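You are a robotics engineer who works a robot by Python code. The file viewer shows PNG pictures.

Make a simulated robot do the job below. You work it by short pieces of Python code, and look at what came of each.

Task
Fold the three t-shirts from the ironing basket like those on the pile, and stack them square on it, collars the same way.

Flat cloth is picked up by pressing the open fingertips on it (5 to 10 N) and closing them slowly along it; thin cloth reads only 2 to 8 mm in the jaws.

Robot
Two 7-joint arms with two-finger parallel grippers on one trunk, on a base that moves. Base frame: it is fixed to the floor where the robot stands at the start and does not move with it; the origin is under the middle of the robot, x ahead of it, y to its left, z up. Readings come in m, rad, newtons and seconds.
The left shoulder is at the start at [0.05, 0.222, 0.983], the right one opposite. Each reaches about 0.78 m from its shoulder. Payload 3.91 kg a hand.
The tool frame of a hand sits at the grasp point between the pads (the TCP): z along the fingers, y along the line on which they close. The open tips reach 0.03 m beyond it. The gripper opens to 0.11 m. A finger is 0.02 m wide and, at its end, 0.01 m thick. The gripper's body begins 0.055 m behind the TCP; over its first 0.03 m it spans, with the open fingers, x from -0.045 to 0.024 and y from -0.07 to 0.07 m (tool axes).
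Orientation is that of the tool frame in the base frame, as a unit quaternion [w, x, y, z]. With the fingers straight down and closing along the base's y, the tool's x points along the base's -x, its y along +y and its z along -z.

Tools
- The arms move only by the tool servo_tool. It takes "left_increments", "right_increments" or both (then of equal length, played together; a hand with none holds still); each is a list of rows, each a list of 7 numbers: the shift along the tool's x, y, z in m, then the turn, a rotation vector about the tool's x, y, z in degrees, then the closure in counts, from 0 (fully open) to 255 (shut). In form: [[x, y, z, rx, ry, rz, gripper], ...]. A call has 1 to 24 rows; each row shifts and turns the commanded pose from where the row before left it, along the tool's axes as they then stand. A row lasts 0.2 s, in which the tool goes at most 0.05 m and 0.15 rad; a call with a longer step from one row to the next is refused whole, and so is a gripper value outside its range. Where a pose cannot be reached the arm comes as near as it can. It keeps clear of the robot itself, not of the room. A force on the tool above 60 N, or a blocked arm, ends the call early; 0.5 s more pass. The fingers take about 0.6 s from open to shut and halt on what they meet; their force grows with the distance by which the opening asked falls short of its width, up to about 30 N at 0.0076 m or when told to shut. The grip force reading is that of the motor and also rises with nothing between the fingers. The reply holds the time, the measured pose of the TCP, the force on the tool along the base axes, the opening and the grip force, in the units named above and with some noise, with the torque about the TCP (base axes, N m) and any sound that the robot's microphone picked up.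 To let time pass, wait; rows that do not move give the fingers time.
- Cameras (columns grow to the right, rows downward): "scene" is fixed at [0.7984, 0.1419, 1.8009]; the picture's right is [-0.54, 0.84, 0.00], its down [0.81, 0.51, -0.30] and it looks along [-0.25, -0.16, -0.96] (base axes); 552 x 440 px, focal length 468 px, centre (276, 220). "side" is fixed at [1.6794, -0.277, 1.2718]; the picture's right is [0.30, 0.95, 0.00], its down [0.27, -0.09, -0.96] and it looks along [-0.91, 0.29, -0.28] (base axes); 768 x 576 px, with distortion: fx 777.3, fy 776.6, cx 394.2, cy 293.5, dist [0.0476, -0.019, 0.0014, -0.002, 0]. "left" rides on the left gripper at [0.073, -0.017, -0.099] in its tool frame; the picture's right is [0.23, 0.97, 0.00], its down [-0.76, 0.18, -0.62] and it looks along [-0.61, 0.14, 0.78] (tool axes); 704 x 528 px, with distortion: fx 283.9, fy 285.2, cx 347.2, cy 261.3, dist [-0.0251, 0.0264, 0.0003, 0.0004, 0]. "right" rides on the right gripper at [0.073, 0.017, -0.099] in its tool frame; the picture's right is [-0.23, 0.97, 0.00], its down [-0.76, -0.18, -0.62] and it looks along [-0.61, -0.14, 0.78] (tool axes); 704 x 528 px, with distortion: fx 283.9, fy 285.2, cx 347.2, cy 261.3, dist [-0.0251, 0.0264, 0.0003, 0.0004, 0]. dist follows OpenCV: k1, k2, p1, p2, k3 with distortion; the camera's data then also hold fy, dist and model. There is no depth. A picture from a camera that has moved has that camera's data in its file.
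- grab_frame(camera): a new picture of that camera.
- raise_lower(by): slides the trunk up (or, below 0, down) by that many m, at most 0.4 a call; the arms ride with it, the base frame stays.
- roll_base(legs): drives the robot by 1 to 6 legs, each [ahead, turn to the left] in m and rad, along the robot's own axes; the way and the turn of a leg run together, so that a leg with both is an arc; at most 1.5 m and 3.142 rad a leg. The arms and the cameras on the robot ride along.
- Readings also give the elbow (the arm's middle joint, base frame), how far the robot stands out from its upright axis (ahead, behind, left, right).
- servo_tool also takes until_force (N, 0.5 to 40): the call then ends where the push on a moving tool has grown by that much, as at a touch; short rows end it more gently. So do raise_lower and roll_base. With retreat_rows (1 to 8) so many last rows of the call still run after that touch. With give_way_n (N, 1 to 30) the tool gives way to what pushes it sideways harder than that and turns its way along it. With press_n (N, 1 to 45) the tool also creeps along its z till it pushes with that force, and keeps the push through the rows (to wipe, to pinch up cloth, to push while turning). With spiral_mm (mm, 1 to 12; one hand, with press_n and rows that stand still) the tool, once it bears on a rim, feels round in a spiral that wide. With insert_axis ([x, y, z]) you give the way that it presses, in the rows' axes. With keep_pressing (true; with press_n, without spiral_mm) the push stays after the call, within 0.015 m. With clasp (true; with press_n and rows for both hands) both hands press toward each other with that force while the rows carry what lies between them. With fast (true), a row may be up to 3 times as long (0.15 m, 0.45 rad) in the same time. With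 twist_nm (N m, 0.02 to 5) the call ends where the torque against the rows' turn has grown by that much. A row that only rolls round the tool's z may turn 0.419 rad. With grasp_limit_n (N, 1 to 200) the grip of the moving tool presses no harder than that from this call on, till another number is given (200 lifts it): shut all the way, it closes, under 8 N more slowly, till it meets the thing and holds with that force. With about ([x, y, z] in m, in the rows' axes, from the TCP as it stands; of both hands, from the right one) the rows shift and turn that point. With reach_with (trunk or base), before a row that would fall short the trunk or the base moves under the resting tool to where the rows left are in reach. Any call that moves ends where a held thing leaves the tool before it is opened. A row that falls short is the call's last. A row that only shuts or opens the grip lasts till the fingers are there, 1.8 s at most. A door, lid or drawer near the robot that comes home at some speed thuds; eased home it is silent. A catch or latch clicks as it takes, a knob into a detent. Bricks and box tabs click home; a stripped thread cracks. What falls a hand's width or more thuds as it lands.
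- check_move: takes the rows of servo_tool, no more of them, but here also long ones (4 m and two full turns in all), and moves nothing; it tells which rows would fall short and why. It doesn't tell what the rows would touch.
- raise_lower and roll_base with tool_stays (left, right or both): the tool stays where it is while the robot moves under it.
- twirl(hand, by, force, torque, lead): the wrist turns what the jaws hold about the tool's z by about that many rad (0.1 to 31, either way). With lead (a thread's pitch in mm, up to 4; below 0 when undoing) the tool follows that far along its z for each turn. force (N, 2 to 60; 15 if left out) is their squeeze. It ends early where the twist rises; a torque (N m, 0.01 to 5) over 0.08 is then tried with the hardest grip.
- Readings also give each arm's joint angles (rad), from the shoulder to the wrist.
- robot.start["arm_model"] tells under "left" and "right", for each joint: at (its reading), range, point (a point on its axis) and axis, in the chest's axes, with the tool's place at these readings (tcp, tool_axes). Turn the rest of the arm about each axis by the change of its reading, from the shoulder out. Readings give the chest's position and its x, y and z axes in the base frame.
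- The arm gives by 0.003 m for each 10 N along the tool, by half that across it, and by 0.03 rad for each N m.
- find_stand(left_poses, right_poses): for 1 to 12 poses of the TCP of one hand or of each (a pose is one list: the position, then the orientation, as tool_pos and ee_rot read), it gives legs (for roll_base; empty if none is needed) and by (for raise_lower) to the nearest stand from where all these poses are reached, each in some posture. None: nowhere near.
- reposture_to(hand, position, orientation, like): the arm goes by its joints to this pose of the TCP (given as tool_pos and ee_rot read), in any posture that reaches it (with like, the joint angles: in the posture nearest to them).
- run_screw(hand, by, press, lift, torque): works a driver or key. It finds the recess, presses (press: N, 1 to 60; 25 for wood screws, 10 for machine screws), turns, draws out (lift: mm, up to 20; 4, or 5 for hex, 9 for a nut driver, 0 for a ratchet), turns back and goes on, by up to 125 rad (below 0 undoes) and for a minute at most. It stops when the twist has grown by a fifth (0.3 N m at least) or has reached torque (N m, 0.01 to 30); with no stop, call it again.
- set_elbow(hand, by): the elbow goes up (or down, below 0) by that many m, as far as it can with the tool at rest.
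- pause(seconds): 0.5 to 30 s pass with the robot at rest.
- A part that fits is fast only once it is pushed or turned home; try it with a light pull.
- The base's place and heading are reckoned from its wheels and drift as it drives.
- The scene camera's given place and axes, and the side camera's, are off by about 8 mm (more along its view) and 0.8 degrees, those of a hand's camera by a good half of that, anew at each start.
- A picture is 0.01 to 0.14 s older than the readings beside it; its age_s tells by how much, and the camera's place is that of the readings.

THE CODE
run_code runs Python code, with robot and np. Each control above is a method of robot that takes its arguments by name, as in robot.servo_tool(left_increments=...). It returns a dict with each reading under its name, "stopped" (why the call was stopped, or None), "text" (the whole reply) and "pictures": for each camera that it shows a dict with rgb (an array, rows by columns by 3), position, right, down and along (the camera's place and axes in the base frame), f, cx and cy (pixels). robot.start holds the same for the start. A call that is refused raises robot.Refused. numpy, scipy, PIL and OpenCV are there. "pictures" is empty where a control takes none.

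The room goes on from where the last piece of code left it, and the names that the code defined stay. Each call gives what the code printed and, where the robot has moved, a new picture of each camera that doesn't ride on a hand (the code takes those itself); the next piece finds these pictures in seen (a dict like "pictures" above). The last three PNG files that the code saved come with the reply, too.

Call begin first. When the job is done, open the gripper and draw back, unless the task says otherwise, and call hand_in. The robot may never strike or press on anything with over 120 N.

Request:
begin()

```text
The code runs in /workdir/runs/start0.
time_s: 0.0
left_tool_pos: [0.3817, 0.1321, 1.1594]
left_ee_rot: [0.001, -0.001, 1.0, 0.0]
left_contact_force: [0.1, -0.5, 0.3]
left_wrist_torque: [0.0, 0.01, 0.02]
left_width: 0.1099
left_grip_force: 0.1
left_joint angles: [2.55, 0.405, -1.82, 1.227, -0.759, 2.011, -2.248]
left_elbow: [0.2091, 0.322, 1.2142]
right_tool_pos: [0.3631, -0.1758, 1.1135]
right_ee_rot: [0.0, 0.0, 1.0, -0.001]
right_contact_force: [-0.5, -0.4, 0.2]
right_wrist_torque: [0.0, -0.01, 0.0]
right_width: 0.1098
right_grip_force: 0.1
right_joint angles: [2.417, 0.644, -1.642, 1.529, -0.874, 2.011, -2.122]
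right_elbow: [0.2144, -0.3841, 1.1686]
trunk travel left (down, up): [-0.225, 0.257]
robot x, y, heading: [0.0003, 0.0008, 0.001]
stands out: [0.429, 0.293, 0.392, 0.45]
chest position: [-0.0003, -0.0016, 0.9824]
chest axes: [[1.0, 0.0, 0.0], [0.0, 1.0, 0.0], [0.0, 0.0, 1.0]]
at 0 s; pictures: scene, side
```

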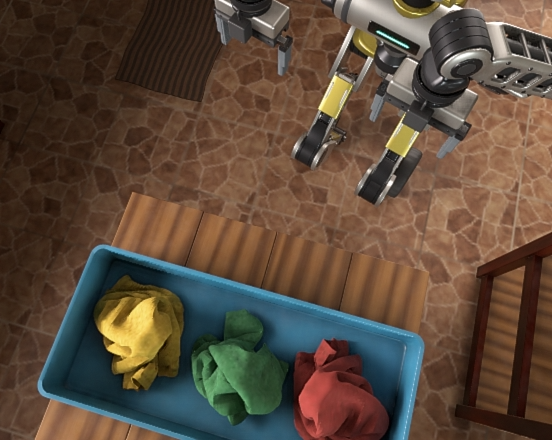

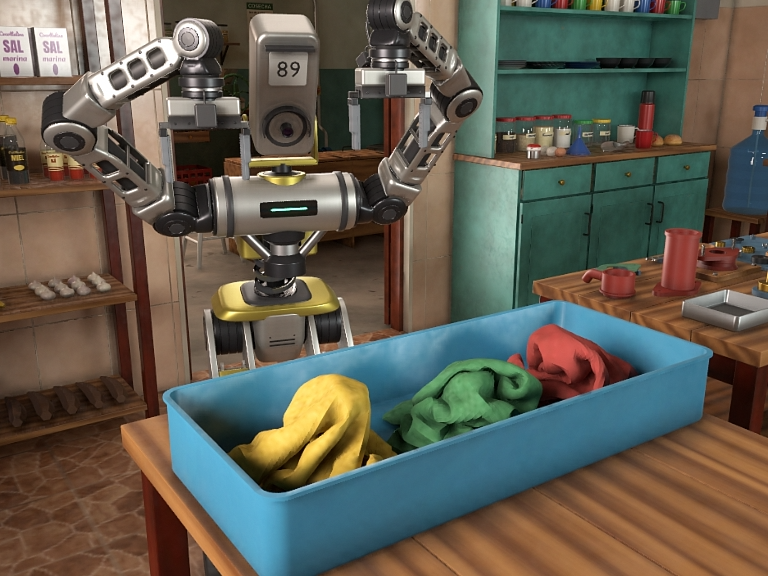

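```python
from PIL import Image
import json
print({k:(v if k not in('pictures','arm_model','text') else '...') for k,v in robot.start.items()})
print(robot.start['arm_model'])
for c in ['left','right']:
    r=robot.grab_frame(camera=c)
    p=r['pictures'][c]
    print(c,{k:v for k,v in p.items() if k!='rgb'})
    Image.fromarray(p['rgb']).save(c+'.png')
for c in ['scene','side']:
    p=robot.start['pictures'][c]
    print(c,{k:v for k,v in p.items() if k!='rgb'})
```

```text
{'stopped': None, 'text': '...', 'time_s': 0.0, 'left_tool_pos': [0.3817, 0.1321, 1.1594], 'left_ee_rot': [0.001, -0.001, 1.0, 0.0], 'left_contact_force': [0.1, -0.5, 0.3], 'left_wrist_torque': [0.0, 0.01, 0.02], 'left_width': 0.1099, 'left_grip_force': 0.1, 'left_joint angles': [2.55, 0.405, -1.82, 1.227, -0.759, 2.011, -2.248], 'left_elbow': [0.2091, 0.322, 1.2142], 'right_tool_pos': [0.3631, -0.1758, 1.1135], 'right_ee_rot': [0.0, 0.0, 1.0, -0.001], 'right_contact_force': [-0.5, -0.4, 0.2], 'right_wrist_torque': [0.0, -0.01, 0.0], 'right_width': 0.1098, 'right_grip_force': 0.1, 'right_joint angles': [2.417, 0.644, -1.642, 1.529, -0.874, 2.011, -2.122], 'right_elbow': [0.2144, -0.3841, 1.1686], 'trunk travel left (down, up)': [-0.225, 0.257], 'robot x, y, heading': [0.0003, 0.0008, 0.001], 'stands out': [0.429, 0.293, 0.392, 0.45], 'chest position': [-0.0003, -0.0016, 0.9824], 'chest axes': [[1.0, 0.0, 0.0], [0.0, 1.0, 0.0], [0.0, 0.0, 1.0]], 'pictures': '...', 'arm_model': '...'}
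{'left': {'at': [2.5494, 0.40474, -1.81985, 1.22627, -0.75922, 2.00992, -2.24729], 'range': [[-1.15192, 2.96706], [-0.40143, 2.56563], [-2.56563, 2.56563], [0.03491, 2.51327], [-2.86234, 2.86234], [-2.00713, 2.00713], [-3.00197, 3.00197]], 'point': [[0.05, 0.1578, 0.0], [0.05, 0.2222, 0.0], [0.0958, 0.2574, 0.0681], [0.2111, 0.3216, 0.2306], [0.2701, 0.27, 0.283], [0.381, 0.1318, 0.3664], [0.3811, 0.1318, 0.3114]], 'axis': [[0.0, -1.0, 0.0], [-0.8297, 0.0, 0.5582], [-0.5131, -0.3937, -0.7627], [0.7499, 0.2266, -0.6215], [-0.5663, 0.7056, -0.426], [0.7794, 0.6266, 0.0018], [-0.002, -0.0004, 1.0]], 'slides': [False, False, False, False, False, False, False], 'tcp': [0.3814, 0.1319, 0.1764], 'tool_axes': [[-1.0, -0.0006, -0.002], [-0.0006, 1.0, 0.0004], [0.002, 0.0004, -1.0]]}, 'right': {'at': [2.41711, 0.64472, -1.64305, 1.52838, -0.87354, 2.00992, -2.12162], 'range': [[-1.15192, 2.96706], [-0.40143, 2.56563], [-2.56563, 2.56563], [0.03491, 2.51327], [-2.86234, 2.86234], [-2.00713, 2.00713], [-3.00197, 3.00197]], 'point': [[0.05, -0.1578, 0.0], [0.05, -0.2222, 0.0], [0.0973, -0.2759, 0.0534], [0.2167, -0.3851, 0.1861], [0.2705, -0.3268, 0.237], [0.3632, -0.1757, 0.3204], [0.3633, -0.1757, 0.2654]], 'axis': [[0.0, -1.0, 0.0], [0.7488, 0.0, -0.6628], [0.5298, -0.6009, 0.5985], [-0.7181, 0.0577, 0.6936], [0.4734, 0.7711, 0.4259], [-0.8522, 0.5232, -0.0001], [0.0005, 0.0006, -1.0]], 'slides': [False, False, False, False, False, False, False], 'tcp': [0.3633, -0.1756, 0.1304], 'tool_axes': [[-1.0, -0.0002, -0.0005], [-0.0002, 1.0, 0.0006], [0.0005, 0.0006, -1.0]]}}
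left {'position': array([0.3078, 0.1147, 1.2582]), 'right': array([-0.2277,  0.9737, -0.0013]), 'down': array([0.7601, 0.1786, 0.6247]), 'along': array([ 0.6085,  0.1413, -0.7809]), 'f': 283.9, 'cx': 347.2, 'cy': 261.3, 'fy': 285.2, 'dist': array([-0.0251,  0.0264,  0.0003,  0.0004,  0.    ]), 'model': 'radial', 'age_s': 0.091}
right {'position': array([ 0.2901, -0.1574,  1.2122]), 'right': array([ 2.256e-01,  9.742e-01, -5.000e-04]), 'down': array([ 0.7625, -0.1762,  0.6225]), 'along': array([ 0.6064, -0.1409, -0.7826]), 'f': 283.9, 'cx': 347.2, 'cy': 261.3, 'fy': 285.2, 'dist': array([-0.0251,  0.0264,  0.0003,  0.0004,  0.    ]), 'model': 'radial', 'age_s': 0.105}
scene {'position': array([0.7984, 0.1419, 1.8009]), 'right': array([-0.538 ,  0.8429,  0.    ]), 'down': array([ 0.8053,  0.514 , -0.2955]), 'along': array([-0.2491, -0.159 , -0.9553]), 'f': 468.3, 'cx': 276.0, 'cy': 220.0, 'age_s': 0.091}
side {'position': array([ 1.6794, -0.277 ,  1.2718]), 'right': array([0.3016, 0.9534, 0.    ]), 'down': array([ 0.2699, -0.0854, -0.9591]), 'along': array([-0.9145,  0.2892, -0.2831]), 'f': 777.3, 'cx': 394.2, 'cy': 293.5, 'fy': 776.6, 'dist': array([ 0.0476, -0.019 ,  0.0014, -0.002 ,  0.    ]), 'model': 'radial', 'age_s': 0.093}
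at 0 s; pictures: left.png, right.png
```

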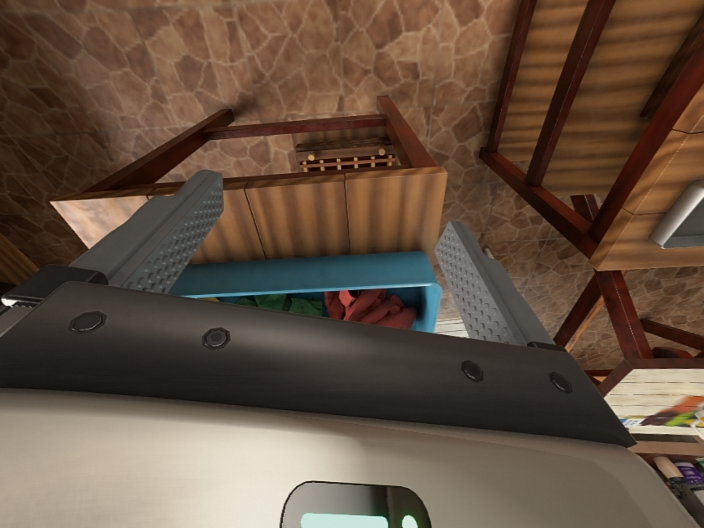

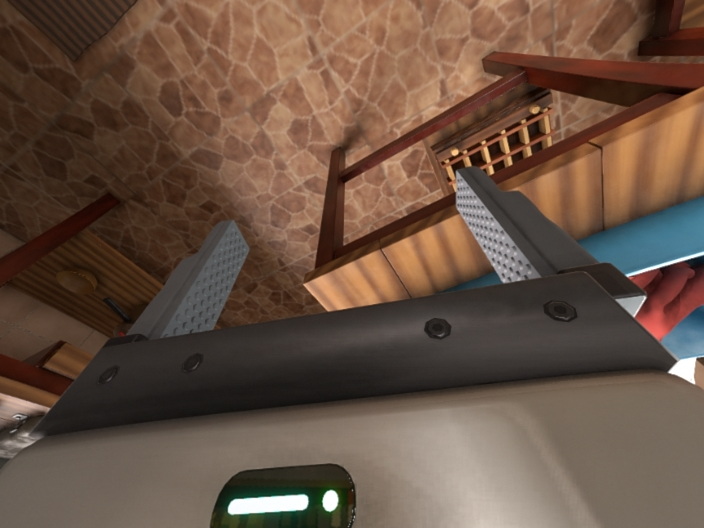

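```python
import cv2, time
from scipy.spatial.transform import Rotation as Rot, Slerp
S={'last':robot.start}
GR={'left':0,'right':0}
def q2R(q): return Rot.from_quat([q[1],q[2],q[3],q[0]]).as_matrix()
def R2q(R):
    q=Rot.from_matrix(R).as_quat(); return [float(q[3]),float(q[0]),float(q[1]),float(q[2])]
def upd(r):
    if 'left_tool_pos' in r: S['last']=r
    return r
def pose(h):
    r=S['last']; return np.array(r[h+'_tool_pos']),q2R(r[h+'_ee_rot'])
def brief(r=None):
    r=r or S['last']
    print('t',r.get('time_s'),'stopped:',r.get('stopped'))
    for h in['left','right']:
        print(' ',h,r[h+'_tool_pos'],r[h+'_ee_rot'],'F',r[h+'_contact_force'],'w',r[h+'_width'],'gf',r[h+'_grip_force'],'elb',r[h+'_elbow'])
    print('  base',r['robot x, y, heading'],'chest',r['chest position'],'trunk',r['trunk travel left (down, up)'])
Rdown=np.array([[-1,0,0],[0,1,0],[0,0,-1.]])
def Rz(a): return Rot.from_euler('z',a,degrees=True).as_matrix()
def Ry(a): return Rot.from_euler('y',a,degrees=True).as_matrix()
def Rx(a): return Rot.from_euler('x',a,degrees=True).as_matrix()
def rows_between(p0,R0,p1,R1,n,g):
    sl=Slerp([0,1],Rot.from_matrix([R0,R1])); rows=[]; p=p0;R=R0
    for i in range(1,n+1):
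        t=i/n; pn=p0+(p1-p0)*t; Rn=sl(t).as_matrix()
        d=R.T@(pn-p); rv=Rot.from_matrix(R.T@Rn).as_rotvec(degrees=True)
        rows.append([*map(float,d),*map(float,rv),g]); p=pn;R=Rn
    return rows
def nsteps(p0,R0,p1,R1,v=0.045,w=0.14):
    return max(1,int(np.ceil(np.linalg.norm(p1-p0)/v)),int(np.ceil(Rot.from_matrix(R0.T@R1).magnitude()/w)))
def grab(c,name=None,rot=True):
    r=robot.grab_frame(camera=c); p=r['pictures'][c]
    if name:
        im=p['rgb']
        if rot and c in('left','right'): im=im[::-1,::-1]
        Image.fromarray(np.ascontiguousarray(im)).save(name)
    return p
def go(L=None,Rr=None,v=0.045,w=0.14,**kw):
    tg={}
    if L is not None: tg['left']=L
    if Rr is not None: tg['right']=Rr
    n=1;ps={}
    for h,(p1,R1) in tg.items():
        p0,R0=pose(h)
        p1=p0 if p1 is None else np.array(p1,float); R1=R0 if R1 is None else R1
        ps[h]=(p0,R0,p1,R1); n=max(n,nsteps(p0,R0,p1,R1,v,w))
    rows={h:rows_between(*ps[h],n,GR[h]) for h in ps}
    for i in range(0,n,24):
        r=upd(robot.servo_tool(**{h+'_increments':rows[h][i:i+24] for h in rows},**kw))
        if r['stopped']: print('STOP',r['stopped']); break
    return r
r=go(L=([0.40,0.22,1.20],Rz(15)@Ry(-45)@Rdown),Rr=([0.40,-0.22,1.20],Rz(-15)@Ry(-45)@Rdown))
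print(r['text'])
grab('left','left.png');grab('right','right.png')
```

```text
time_s: 1.9
left_tool_pos: [0.4006, 0.2206, 1.2005]
left_ee_rot: [0.381, -0.118, 0.916, 0.05]
left_contact_force: [1.2, -0.7, -0.3]
left_wrist_torque: [-0.05, -0.01, 0.0]
left_width: 0.1099
left_grip_force: 0.0
left_joint angles: [2.784, 0.726, -1.841, 1.7, -1.353, 1.705, -2.039]
left_elbow: [0.1358, 0.4044, 1.203]
right_tool_pos: [0.4011, -0.2198, 1.199]
right_ee_rot: [0.379, 0.12, 0.916, -0.049]
right_contact_force: [0.6, 0.3, -0.2]
right_wrist_torque: [-0.04, 0.0, -0.02]
right_width: 0.1098
right_grip_force: 0.1
right_joint angles: [2.669, 0.742, -1.688, 1.698, -1.422, 1.794, -2.018]
right_elbow: [0.1574, -0.4084, 1.189]
left joints allow a turn about the tool's z of: [0.873, -5.061]
right joints allow a turn about the tool's z of: [5.061, -0.873]
trunk travel left (down, up): [-0.225, 0.257]
robot x, y, heading: [0.0003, 0.0008, 0.001]
stands out: [0.444, 0.293, 0.474, 0.473]
chest position: [0.0003, 0.0005, 0.9811]
chest axes: [[1.0, 0.0, -0.0001], [0.0, 1.0, 0.0001], [0.0001, -0.0001, 1.0]]
at 2 s; pictures: scene, side, left.png, right.png
```

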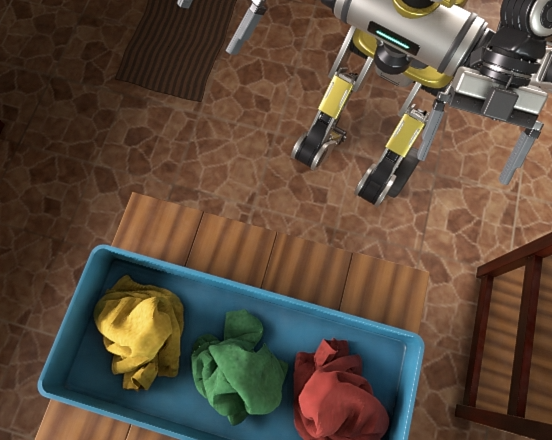

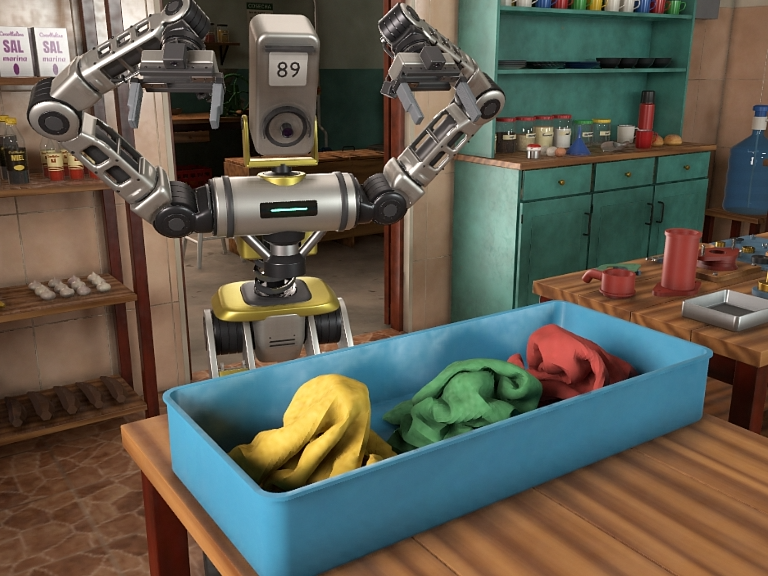

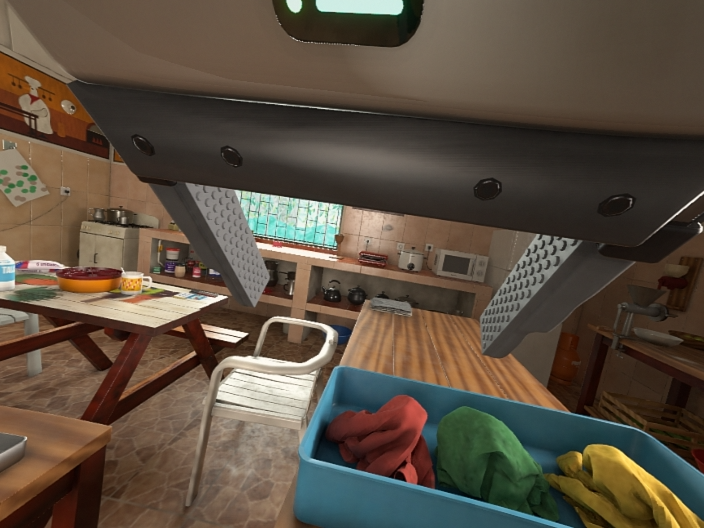

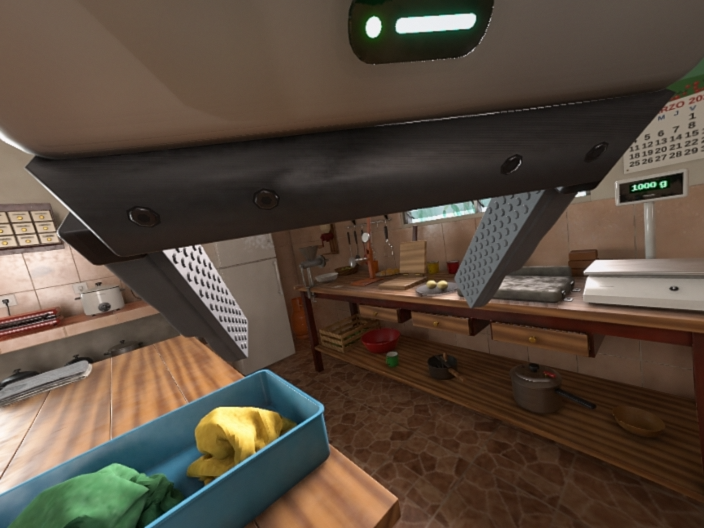

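```python
def Kd(p):
    K=np.array([[p['f'],0,p['cx']],[0,p.get('fy',p['f']),p['cy']],[0,0,1.]]); d=np.array(p.get('dist',np.zeros(5)),float); return K,d
def camR(p): return np.stack([p['right'],p['down'],p['along']],1)
def ray(p,uv,rot=False):
    uv=np.array(uv,float).reshape(-1,2)
    if rot: H,W=p['rgb'].shape[:2]; uv=np.array([W-1,H-1])-uv
    K,d=Kd(p); n=cv2.undistortPoints(uv.reshape(-1,1,2),K,d).reshape(-1,2)
    v=np.c_[n,np.ones(len(n))]@camR(p).T
    return v/np.linalg.norm(v,axis=1,keepdims=True)
def onz(p,uv,z,rot=False):
    v=ray(p,uv,rot); o=np.array(p['position']); return o+v*((z-o[2])/v[:,2])[:,None]
def proj(p,P,rot=False):
    P=np.array(P,float).reshape(-1,3); c=(P-p['position'])@camR(p); K,d=Kd(p)
    uv,_=cv2.projectPoints(c,np.zeros(3),np.zeros(3),K,d); uv=uv.reshape(-1,2)
    if rot: H,W=p['rgb'].shape[:2]; uv=np.array([W-1,H-1])-uv
    return uv
def tri(obs):
    A=np.zeros((3,3));b=np.zeros(3);L=[]
    for p,uv,rot in obs:
        v=ray(p,uv,rot)[0]; M=np.eye(3)-np.outer(v,v); A+=M;b+=M@p['position'];L.append((M,p['position']))
    X=np.linalg.solve(A,b); return X,[float(np.linalg.norm(M@(X-o))) for M,o in L]
sc=seen['scene'];sd=seen['side']
pl=grab('left');pr=grab('right')
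print('table corner -y',tri([(sc,(133,193),0),(sd,(122,426),0),(pr,(400,500),1)]))
print('basket corners',tri([(sc,(97,246),0),(sd,(166,392),0)]),tri([(sc,(421,335),0),(sd,(558,301),0)]),tri([(sc,(40,388),0),(sd,(272,500),0)]))
zt=0.72
print(onz(sc,[(133,193),(429,270)],zt))
print(onz(pl,[(366,300),(480,322),(372,300),(410,315),(370,310)],zt,1))
print(onz(pr,[(190,336),(400,500)],zt,1))
print('floor pts',onz(pl,[(187,505),(290,470)],0,1),onz(pr,[(320,372),(700,510)],0,1))
Image.fromarray(np.ascontiguousarray(pl['rgb'][::-1,::-1][270:400,320:520])).resize((1000,650),Image.LANCZOS).save('a.png')
```

```text
table corner -y (array([ 0.65054558, -0.33571725,  0.79514345]), [0.007150528738407334, 0.005672742906709977, 0.006712246883355003])
basket corners (array([ 0.79946909, -0.27615629,  0.90460469]), [0.000494556290043518, 0.0004945562900436226]) (array([0.60782269, 0.3410964 , 0.90260551]), [0.0002740964190142775, 0.0002740964190141192]) (array([ 1.06240919, -0.19616847,  0.90029773]), [0.0008225652065825843, 0.0008225652065825729])
[[ 0.64720133 -0.37192816  0.72      ]
 [ 0.42721199  0.32948846  0.72      ]]
[[2.24667641 0.87192683 0.72      ]
 [2.47687941 0.07188045 0.72      ]
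 [2.29379882 0.84116874 0.72      ]
 [2.16051235 0.51387049 0.72      ]
 [2.01822787 0.7510469  0.72      ]]
[[ 2.35188617  0.16806716  0.72      ]
 [ 0.70512276 -0.3612511   0.72      ]]
floor pts [[1.03428169 1.05850624 0.        ]
 [1.39341362 0.81067275 0.        ]] [[ 2.72323084 -0.69116261  0.        ]
 [ 0.72969585 -1.55641738  0.        ]]
at 2 s; pictures: a.png
```

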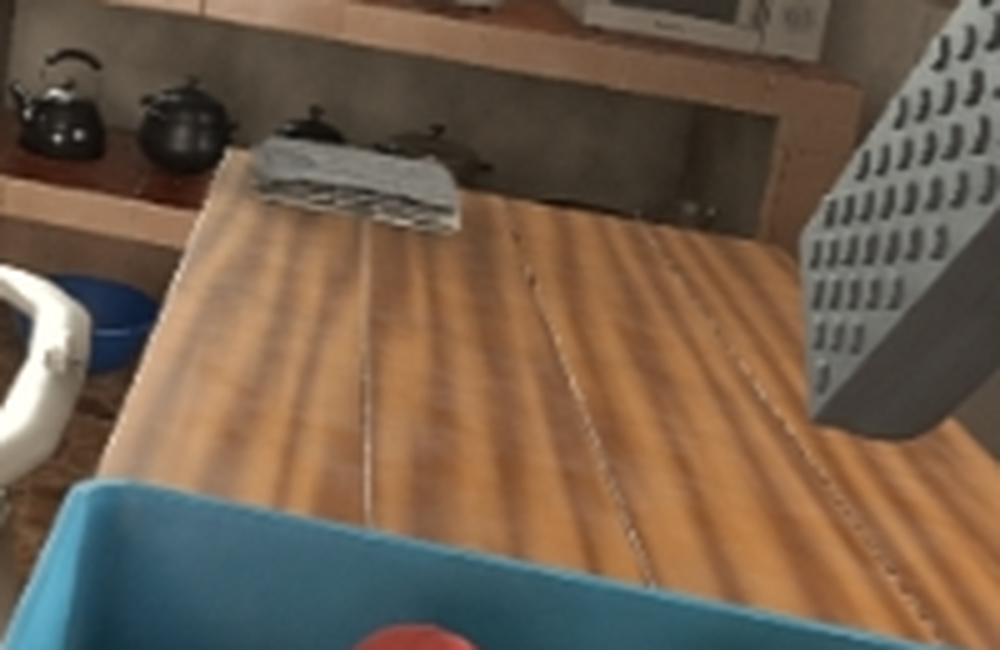

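```python
zt=0.79
print(onz(sc,[(133,193),(429,270)],zt))
print(onz(pl,[(365,300),(480,322),(372,298),(412,316),(370,310),(410,303)],zt,1))
print(onz(pr,[(190,336),(400,500)],zt,1))
def ortho(p,z,x0,x1,y0,y1,res,T=None):
    # image: up=+x(local), left=+y(local); T=(origin xy, angle deg)
    xs=np.arange(x1,x0,-res);ys=np.arange(y1,y0,-res)
    X,Y=np.meshgrid(xs,ys,indexing='ij'); P=np.stack([X,Y,np.full_like(X,z)],-1).reshape(-1,3)
    if T is not None: P=P@Rz(T[1]).T+np.array([T[0][0],T[0][1],0])
    c=(P-p['position'])@camR(p); K,d=Kd(p)
    zz=np.maximum(c[:,2],1e-3); x=c[:,0]/zz;y=c[:,1]/zz; r2=x*x+y*y
    k=1+d[0]*r2+d[1]*r2*r2+d[4]*r2**3
    xd=x*k+2*d[2]*x*y+d[3]*(r2+2*x*x); yd=y*k+d[2]*(r2+2*y*y)+2*d[3]*x*y
    u=K[0,0]*xd+K[0,2]; v=K[1,1]*yd+K[1,2]
    bad=(c[:,2]<0.01)|(r2>3); u[bad]=-10;v[bad]=-10
    return cv2.remap(p['rgb'],u.reshape(X.shape).astype('f4'),v.reshape(X.shape).astype('f4'),cv2.INTER_CUBIC)
def gridim(im,x0,x1,y0,y1,res,step,col=(255,255,255),alpha=0.35):
    im=im.copy();o=im.copy()
    for x in np.arange(np.ceil(x0/step),np.floor(x1/step)+1)*step:
        r=int(round((x1-x)/res)); cv2.line(o,(0,r),(im.shape[1],r),col,1)
    for y in np.arange(np.ceil(y0/step),np.floor(y1/step)+1)*step:
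        c=int(round((y1-y)/res)); cv2.line(o,(c,0),(c,im.shape[0]),col,1)
    im=cv2.addWeighted(o,alpha,im,1-alpha,0)
    for x in np.arange(np.ceil(x0/step),np.floor(x1/step)+1)*step:
        r=int(round((x1-x)/res)); cv2.putText(im,'%.2f'%x,(2,r-2),0,0.4,(255,255,0),1,cv2.LINE_AA)
    for y in np.arange(np.ceil(y0/step),np.floor(y1/step)+1)*step:
        c=int(round((y1-y)/res)); cv2.putText(im,'%.2f'%y,(c+2,12),0,0.4,(0,255,255),1,cv2.LINE_AA)
    return im
def save(im,n): Image.fromarray(np.ascontiguousarray(im)).save(n)
b=(0,3,-2,2,0.005)
save(np.hstack([gridim(ortho(p,0,*b),*b,0.5) for p in(pl,pr)]),'a.png')
save(np.hstack([gridim(ortho(p,zt,*b),*b,0.5) for p in(pl,pr)]),'b.png')
```

```text
[[ 0.65699308 -0.33865221  0.79      ]
 [ 0.45125044  0.31734007  0.79      ]]
[[1.96466823 0.77792409 0.79      ]
 [2.1691438  0.0860266  0.79      ]
 [2.06527608 0.76741328 0.79      ]
 [1.88746043 0.45181932 0.79      ]
 [1.7749743  0.66970871 0.79      ]
 [2.20329353 0.53721865 0.79      ]]
[[ 2.06084662  0.12009838  0.79      ]
 [ 0.64630207 -0.3345779   0.79      ]]
at 2 s; pictures: a.png, b.png
```

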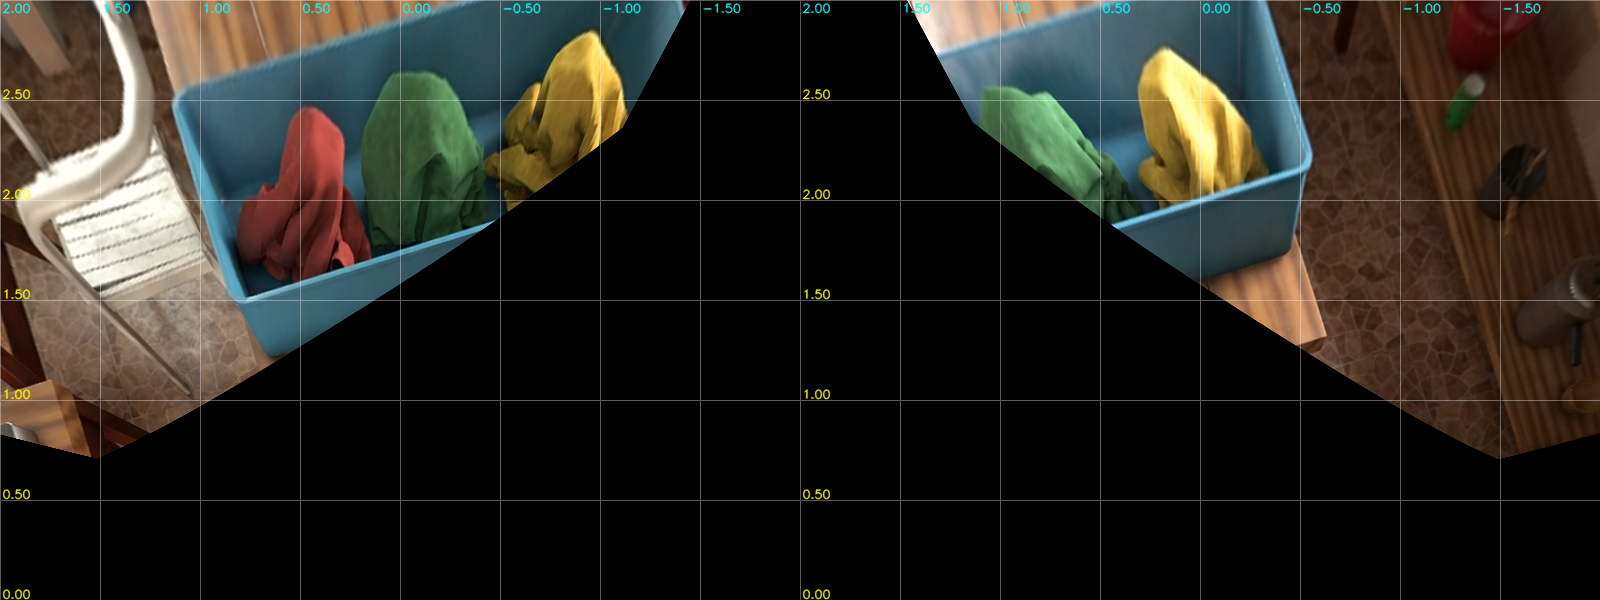

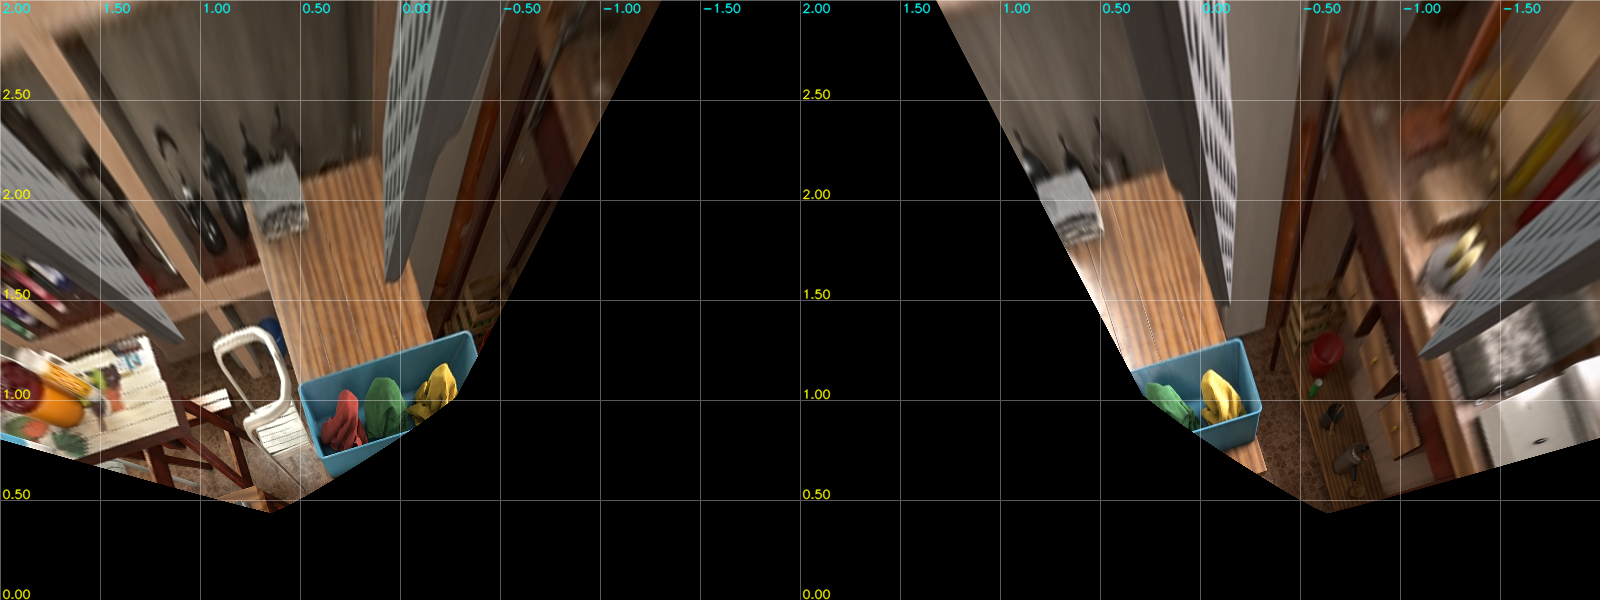

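```python
import datetime
r=go(L=([0.36,0.10,1.22],Rz(-35)@Ry(-25)@Rdown),Rr=([0.25,-0.40,1.22],Rz(-65)@Ry(-30)@Rdown))
brief()
pl=grab('left','left.png');pr=grab('right','right.png')
b=(-1.5,2.5,-2.5,1,0.005)
save(np.hstack([gridim(ortho(p,0,*b),*b,0.5) for p in(pl,pr)]),'a.png')
```

```text
t 3.1 stopped: None
  left [0.3765, 0.1505, 1.2114] [0.289, 0.12, 0.95, -0.018] F [-0.7, -1.6, -0.4] w 0.1099 gf 0.1 elb [0.1624, 0.3836, 1.2078]
  right [0.3303, -0.3027, 1.2087] [0.315, 0.311, 0.892, -0.089] F [-0.1, -0.1, -1.3] w 0.1098 gf 0.0 elb [0.0982, -0.428, 1.1933]
  base [0.0003, 0.0008, 0.001] chest [0.0002, 0.0007, 0.981] trunk [-0.225, 0.257]
at 3 s; pictures: scene, side, left.png, right.png, a.png
```

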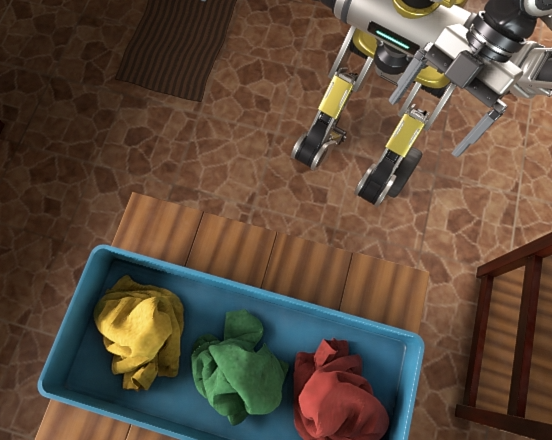

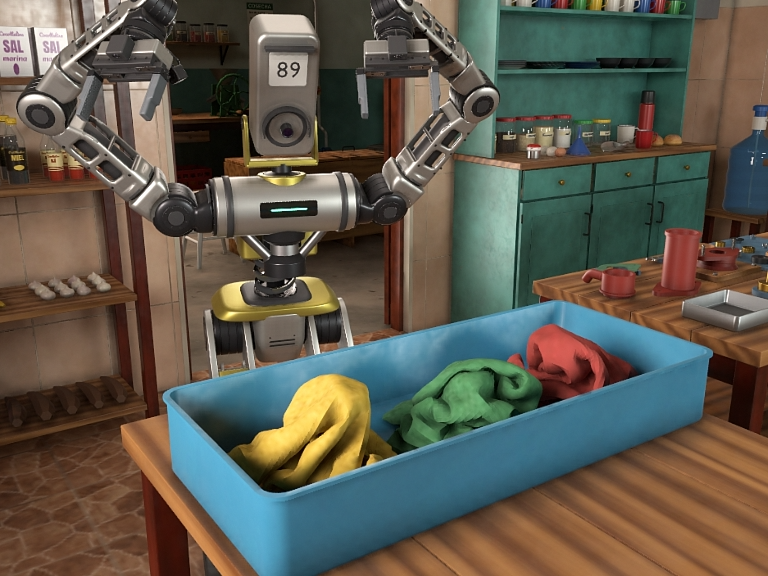

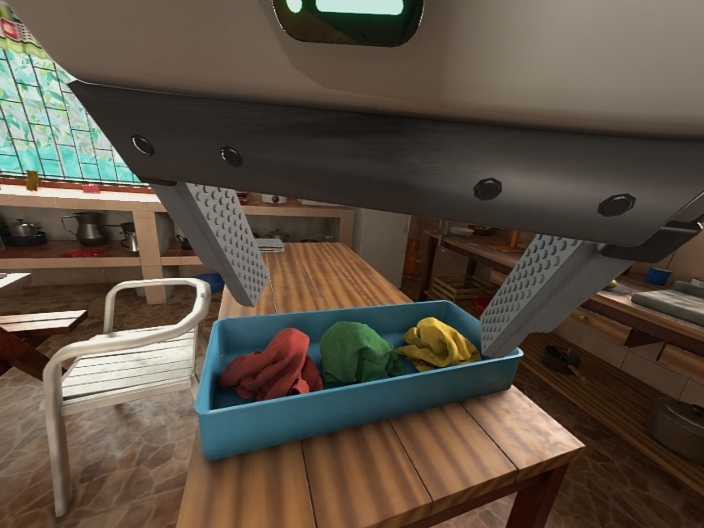

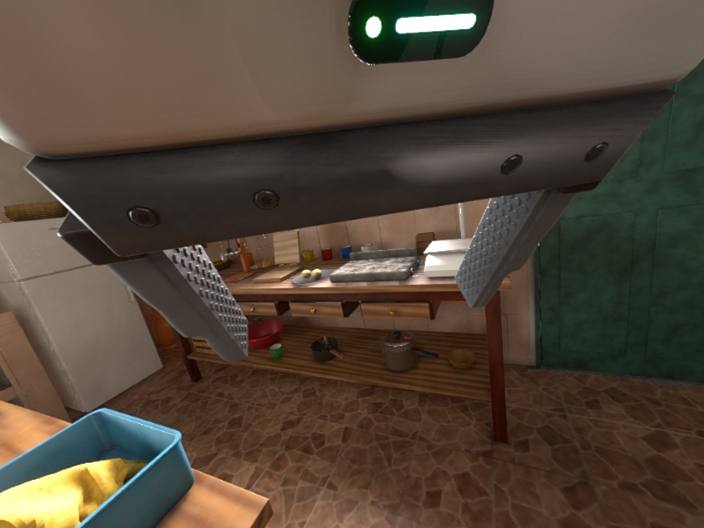

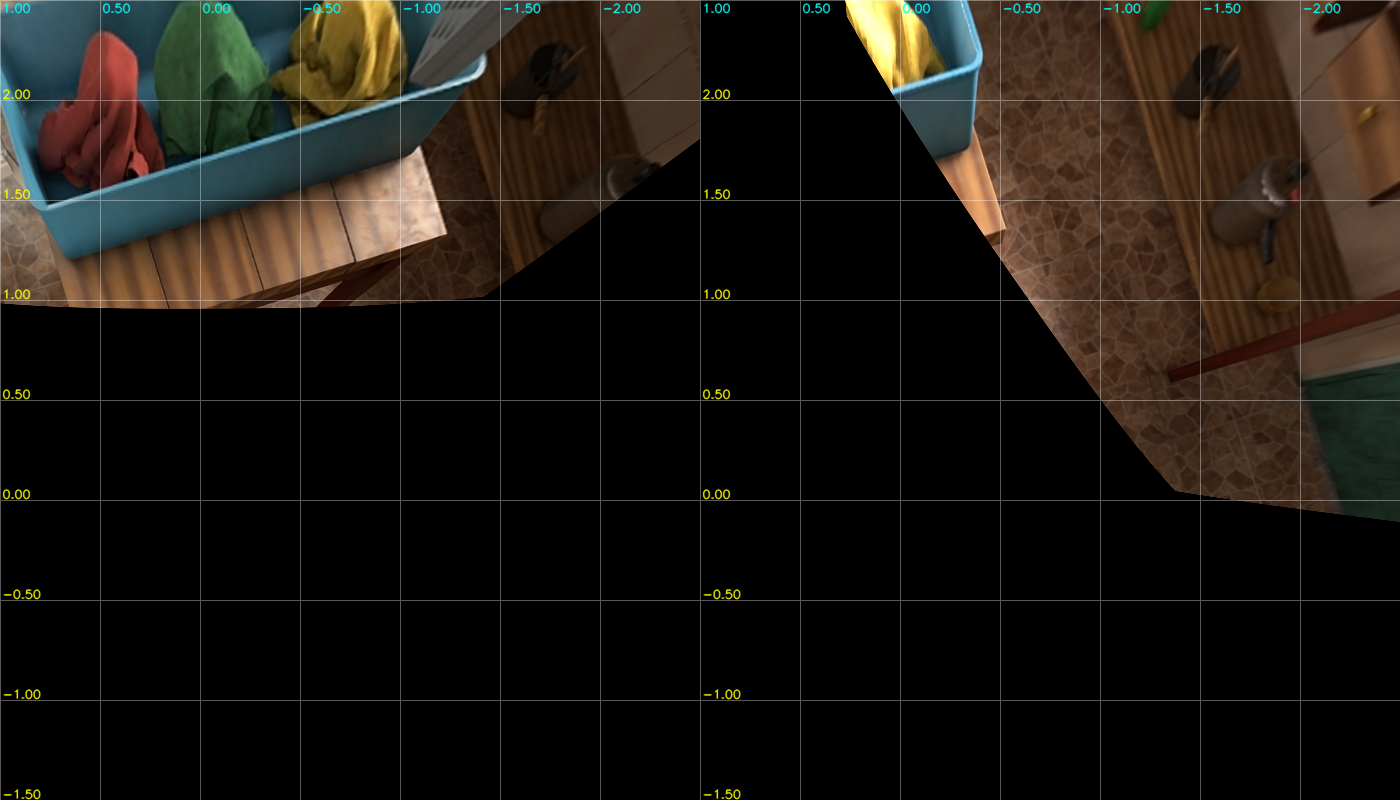

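```python
print(r['text']); print(r.keys())
```

```text
time_s: 3.1
left_tool_pos: [0.3765, 0.1505, 1.2114]
left_ee_rot: [0.289, 0.12, 0.95, -0.018]
left_contact_force: [-0.7, -1.6, -0.4]
left_wrist_torque: [0.01, -0.02, 0.0]
left_width: 0.1099
left_grip_force: 0.1
left_joint angles: [2.688, 0.632, -1.67, 1.532, -1.08, 1.721, -2.419]
left_elbow: [0.1624, 0.3836, 1.2078]
right_tool_pos: [0.3303, -0.3027, 1.2087]
right_ee_rot: [0.315, 0.311, 0.892, -0.089]
right_contact_force: [-0.1, -0.1, -1.3]
right_wrist_torque: [0.02, 0.01, 0.01]
right_width: 0.1098
right_grip_force: 0.0
right_joint angles: [2.957, 0.824, -1.946, 1.689, -1.286, 2.012, -1.847]
right_elbow: [0.0982, -0.428, 1.1933]
right hand out of reach, approached as far as the arm can: row 4 (row 4: joint 1, 6 at its end (1 is at the shoulder); short by 0.028 m and 0.105 rad)
left joints allow a turn about the tool's z of: [0.524, -5.411]
right joints allow a turn about the tool's z of: [4.712, -1.047]
trunk travel left (down, up): [-0.225, 0.257]
robot x, y, heading: [0.0003, 0.0008, 0.001]
stands out: [0.415, 0.293, 0.447, 0.498]
chest position: [0.0002, 0.0007, 0.981]
chest axes: [[1.0, 0.0, 0.0], [0.0, 1.0, -0.0001], [0.0, 0.0001, 1.0]]
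dict_keys(['stopped', 'text', 'time_s', 'left_tool_pos', 'left_ee_rot', 'left_contact_force', 'left_wrist_torque', 'left_width', 'left_grip_force', 'left_joint angles', 'left_elbow', 'right_tool_pos', 'right_ee_rot', 'right_contact_force', 'right_wrist_torque', 'right_width', 'right_grip_force', 'right_joint angles', 'right_elbow', 'right hand out of reach, approached as far as the arm can', "left joints allow a turn about the tool's z of", "right joints allow a turn about the tool's z of", 'trunk travel left (down, up)', 'robot x, y, heading', 'stands out', 'chest position', 'chest axes', 'pictures'])
at 3 s; pictures: none, as the robot has not moved
```

```python
AM=robot.start['arm_model']
def fk(h,q,full=False):
    m=AM[h]; R=np.eye(3);t=np.zeros(3); pts=[];axs=[]
    for i in range(7):
        a=np.array(m['axis'][i]);a/=np.linalg.norm(a);p=np.array(m['point'][i])
        pts.append(R@p+t);axs.append(R@a)
        th=q[i]-m['at'][i]; Kx=np.array([[0,-a[2],a[1]],[a[2],0,-a[0]],[-a[1],a[0],0]])
        Ri=np.eye(3)+np.sin(th)*Kx+(1-np.cos(th))*Kx@Kx
        t=t+R@(p-Ri@p); R=R@Ri
    P=R@np.array(m['tcp'])+t; RR=R@np.array(m['tool_axes']).T
    return (P,RR,np.array(pts),np.array(axs)) if full else (P,RR)
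def chest():
    r=S['last']; return np.array(r['chest position']),np.array(r['chest axes']).T
for h in['left','right']:
    P,RR=fk(h,S['last'][h+'_joint angles']); c,Rc=chest(); print(c+Rc@P,S['last'][h+'_tool_pos'],R2q(Rc@RR))
def check(r):
    bad=[k+': '+str(r[k]) for k in r if ('reach' in k or 'short' in k)]
    known=('_tool_pos','_ee_rot','_contact_force','_wrist_torque','_width','_grip_force','_joint angles','_elbow',"tool's z of",'trunk travel','robot x, y','stands out','chest ','time_s')
    ex=[l for l in r['text'].split('\n') if l.strip() and not any(k in l.split(':')[0] for k in known)]
    for l in ex: print('  !!',l)
    return bool(bad) or bool(r['stopped'])
def go(L=None,Rr=None,v=0.045,w=0.14,**kw):
    tg={}
    if L is not None: tg['left']=L
    if Rr is not None: tg['right']=Rr
    n=1;ps={}
    for h,(p1,R1) in tg.items():
        p0,R0=pose(h)
        p1=p0 if p1 is None else np.array(p1,float); R1=R0 if R1 is None else R1
        ps[h]=(p0,R0,p1,R1); n=max(n,nsteps(p0,R0,p1,R1,v,w))
    rows={h:rows_between(*ps[h],n,GR[h]) for h in ps}
    for i in range(0,n,24):
        r=upd(robot.servo_tool(**{h+'_increments':rows[h][i:i+24] for h in rows},**kw))
        if check(r): break
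    return r
r=upd(robot.raise_lower(by=0.15));check(r)
r=go(L=([0.36,0.16,1.20],Ry(-30)@Rdown),Rr=([0.36,-0.16,1.20],Ry(-30)@Rdown))
print(r['text'])
```

```text
[0.37652416 0.15106394 1.21025604] [0.3765, 0.1505, 1.2114] [0.289428900462484, 0.11908158531939776, 0.9495916038080731, -0.018063044929029055]
[ 0.3313223  -0.30203919  1.20704588] [0.3303, -0.3027, 1.2087] [0.3143080568582013, 0.3124401454988468, 0.8920108226868707, -0.0889285841795155]
time_s: 7.0
left_tool_pos: [0.3568, 0.1614, 1.203]
left_ee_rot: [0.257, 0.002, 0.966, 0.001]
left_contact_force: [0.1, 0.7, -0.5]
left_wrist_torque: [0.05, 0.0, -0.01]
left_width: 0.1099
left_grip_force: 0.0
left_joint angles: [2.613, 0.827, -1.813, 2.115, -1.194, 1.522, -1.909]
left_elbow: [0.1636, 0.426, 1.3195]
right_tool_pos: [0.3595, -0.1609, 1.2004]
right_ee_rot: [0.258, -0.001, 0.966, 0.0]
right_contact_force: [0.3, -1.2, 0.5]
right_wrist_torque: [-0.01, 0.03, -0.01]
right_width: 0.1098
right_grip_force: 0.1
right_joint angles: [2.578, 0.822, -1.782, 2.112, -1.213, 1.534, -1.897]
right_elbow: [0.168, -0.4266, 1.316]
left joints allow a turn about the tool's z of: [1.047, -4.887]
right joints allow a turn about the tool's z of: [4.887, -1.047]
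trunk travel left (down, up): [-0.375, 0.107]
robot x, y, heading: [0.0003, 0.0008, 0.001]
stands out: [0.384, 0.293, 0.492, 0.491]
chest position: [0.0005, -0.0004, 1.1335]
chest axes: [[1.0, 0.0, 0.0001], [0.0, 1.0, 0.0002], [-0.0001, -0.0002, 1.0]]
at 7 s; pictures: scene, side
```

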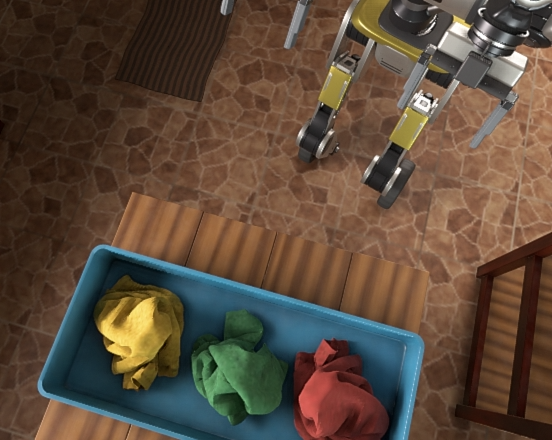

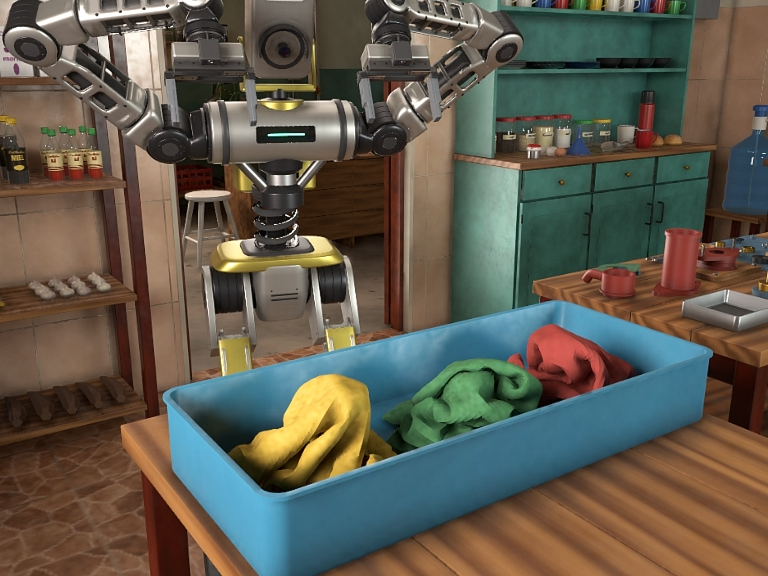

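```python
TA=np.array([0.655,-0.337,0]);TANG=17.3
def toT(P): return (np.array(P,float)-TA)@Rz(TANG)
def frT(P): return np.array(P,float)@Rz(TANG).T+TA
sc=seen['scene']
print(toT(onz(sc,[(117,80),(200,101),(236,0),(148,0)],0)))
print('wheels',onz(sc,[(305,160),(388,206),(412,165)],0.05))
print(toT([0,0,0]))
```

```text
[[-6.99829107e-01 -5.83342857e-01 -2.22044605e-16]
 [-6.95893867e-01 -1.95421804e-01  0.00000000e+00]
 [-1.25508200e+00 -1.98985621e-01  2.22044605e-16]
 [-1.14607218e+00 -5.98857190e-01  0.00000000e+00]]
wheels [[ 0.06250854 -0.1876109   0.05      ]
 [ 0.05501417  0.19226302  0.05      ]
 [-0.15241124  0.19024896  0.05      ]]
[-0.52515299  0.51653493  0.        ]
at 7 s; pictures: none, as the robot has not moved
```

```python
r=upd(robot.roll_base(legs=[[0,np.radians(-60.9)],[0.957,0],[0,np.radians(78.2)]]));check(r);brief()
def baseT():
    x,y,a=S['last']['robot x, y, heading']; p=toT([x,y,0]); return p[0],p[1],np.degrees(a)-TANG
print(baseT())
pl=grab('left','left.png');pr=grab('right','right.png')
```

```text
t 18.1 stopped: None
  left [0.762, -0.5733, 1.2023] [0.253, -0.145, 0.956, 0.039] F [-0.3, 0.1, 0.1] w 0.1099 gf 0.0 elb [0.4959, -0.3765, 1.3186]
  right [0.8581, -0.8795, 1.2004] [0.255, -0.144, 0.955, 0.038] F [0.2, -0.1, 0.7] w 0.1098 gf 0.0 elb [0.7537, -1.1906, 1.3159]
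  base [0.4653, -0.8338, 0.301] chest [0.4667, -0.8332, 1.1328] trunk [-0.375, 0.107]
(np.float64(-0.32885396110752474), np.float64(-0.41791315158043363), np.float64(-0.05397036656222198))
at 18 s; pictures: scene, side, left.png, right.png
```

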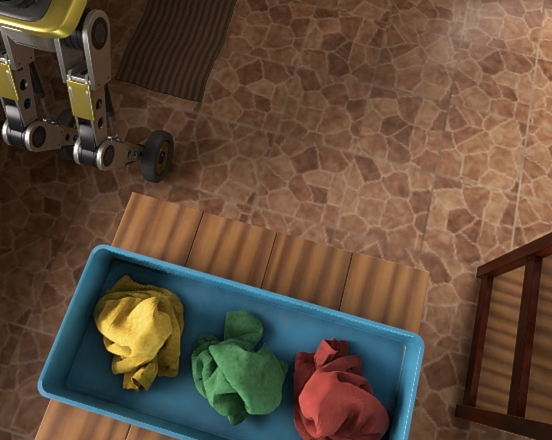

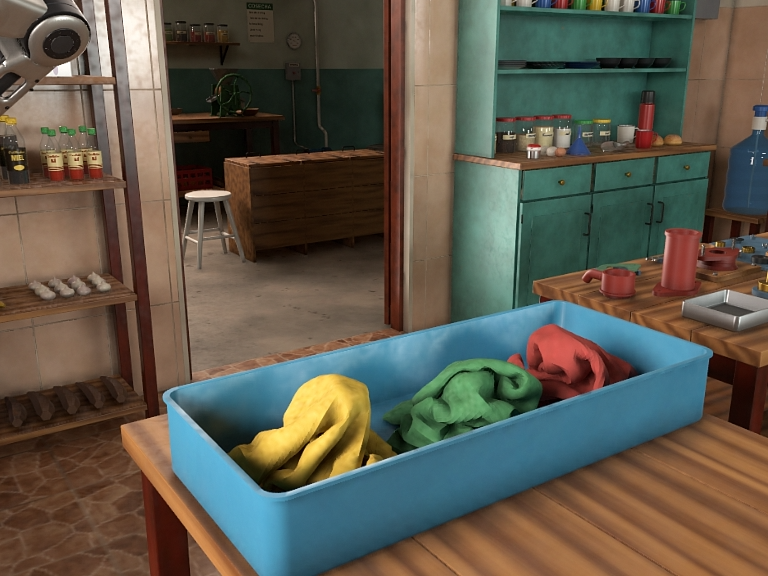

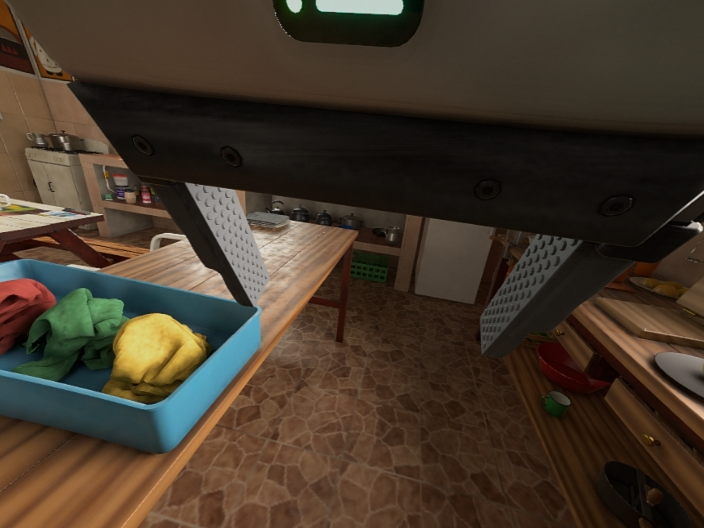

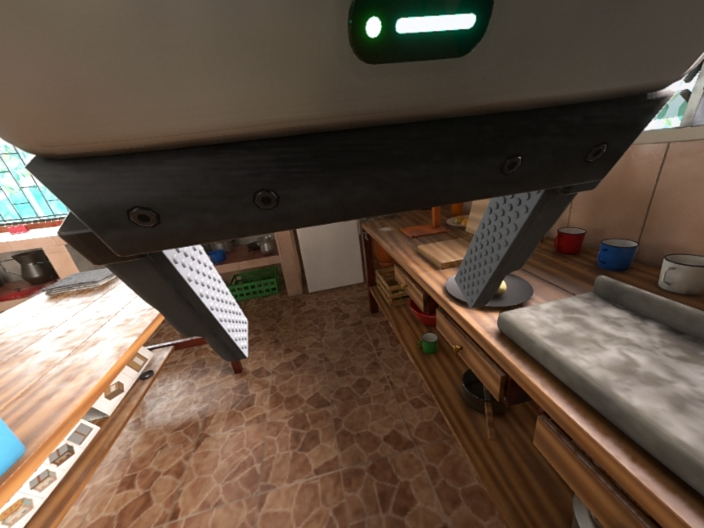

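```python
r=upd(robot.roll_base(legs=[[1.2,0],[0,np.pi/2]]));check(r);brief()
print(baseT())
pl=grab('left','left.png');pr=grab('right','right.png')
```

```text
t 28.1 stopped: None
  left [1.3471, -0.2021, 1.2025] [-0.149, 0.785, -0.564, -0.208] F [0.3, -0.1, 0.2] w 0.1099 gf 0.1 elb [1.1537, -0.4722, 1.3201]
  right [1.65, -0.0966, 1.1993] [-0.15, 0.785, -0.563, -0.209] F [-0.2, 0.2, 0.6] w 0.1098 gf 0.1 elb [1.9654, -0.1948, 1.314]
  base [1.6146, -0.4904, 1.89] chest [1.6122, -0.4891, 1.1333] trunk [-0.375, 0.107]
(np.float64(0.8705711575193519), np.float64(-0.43182123580877246), np.float64(90.98902327972559))
at 28 s; pictures: scene, side, left.png, right.png
```

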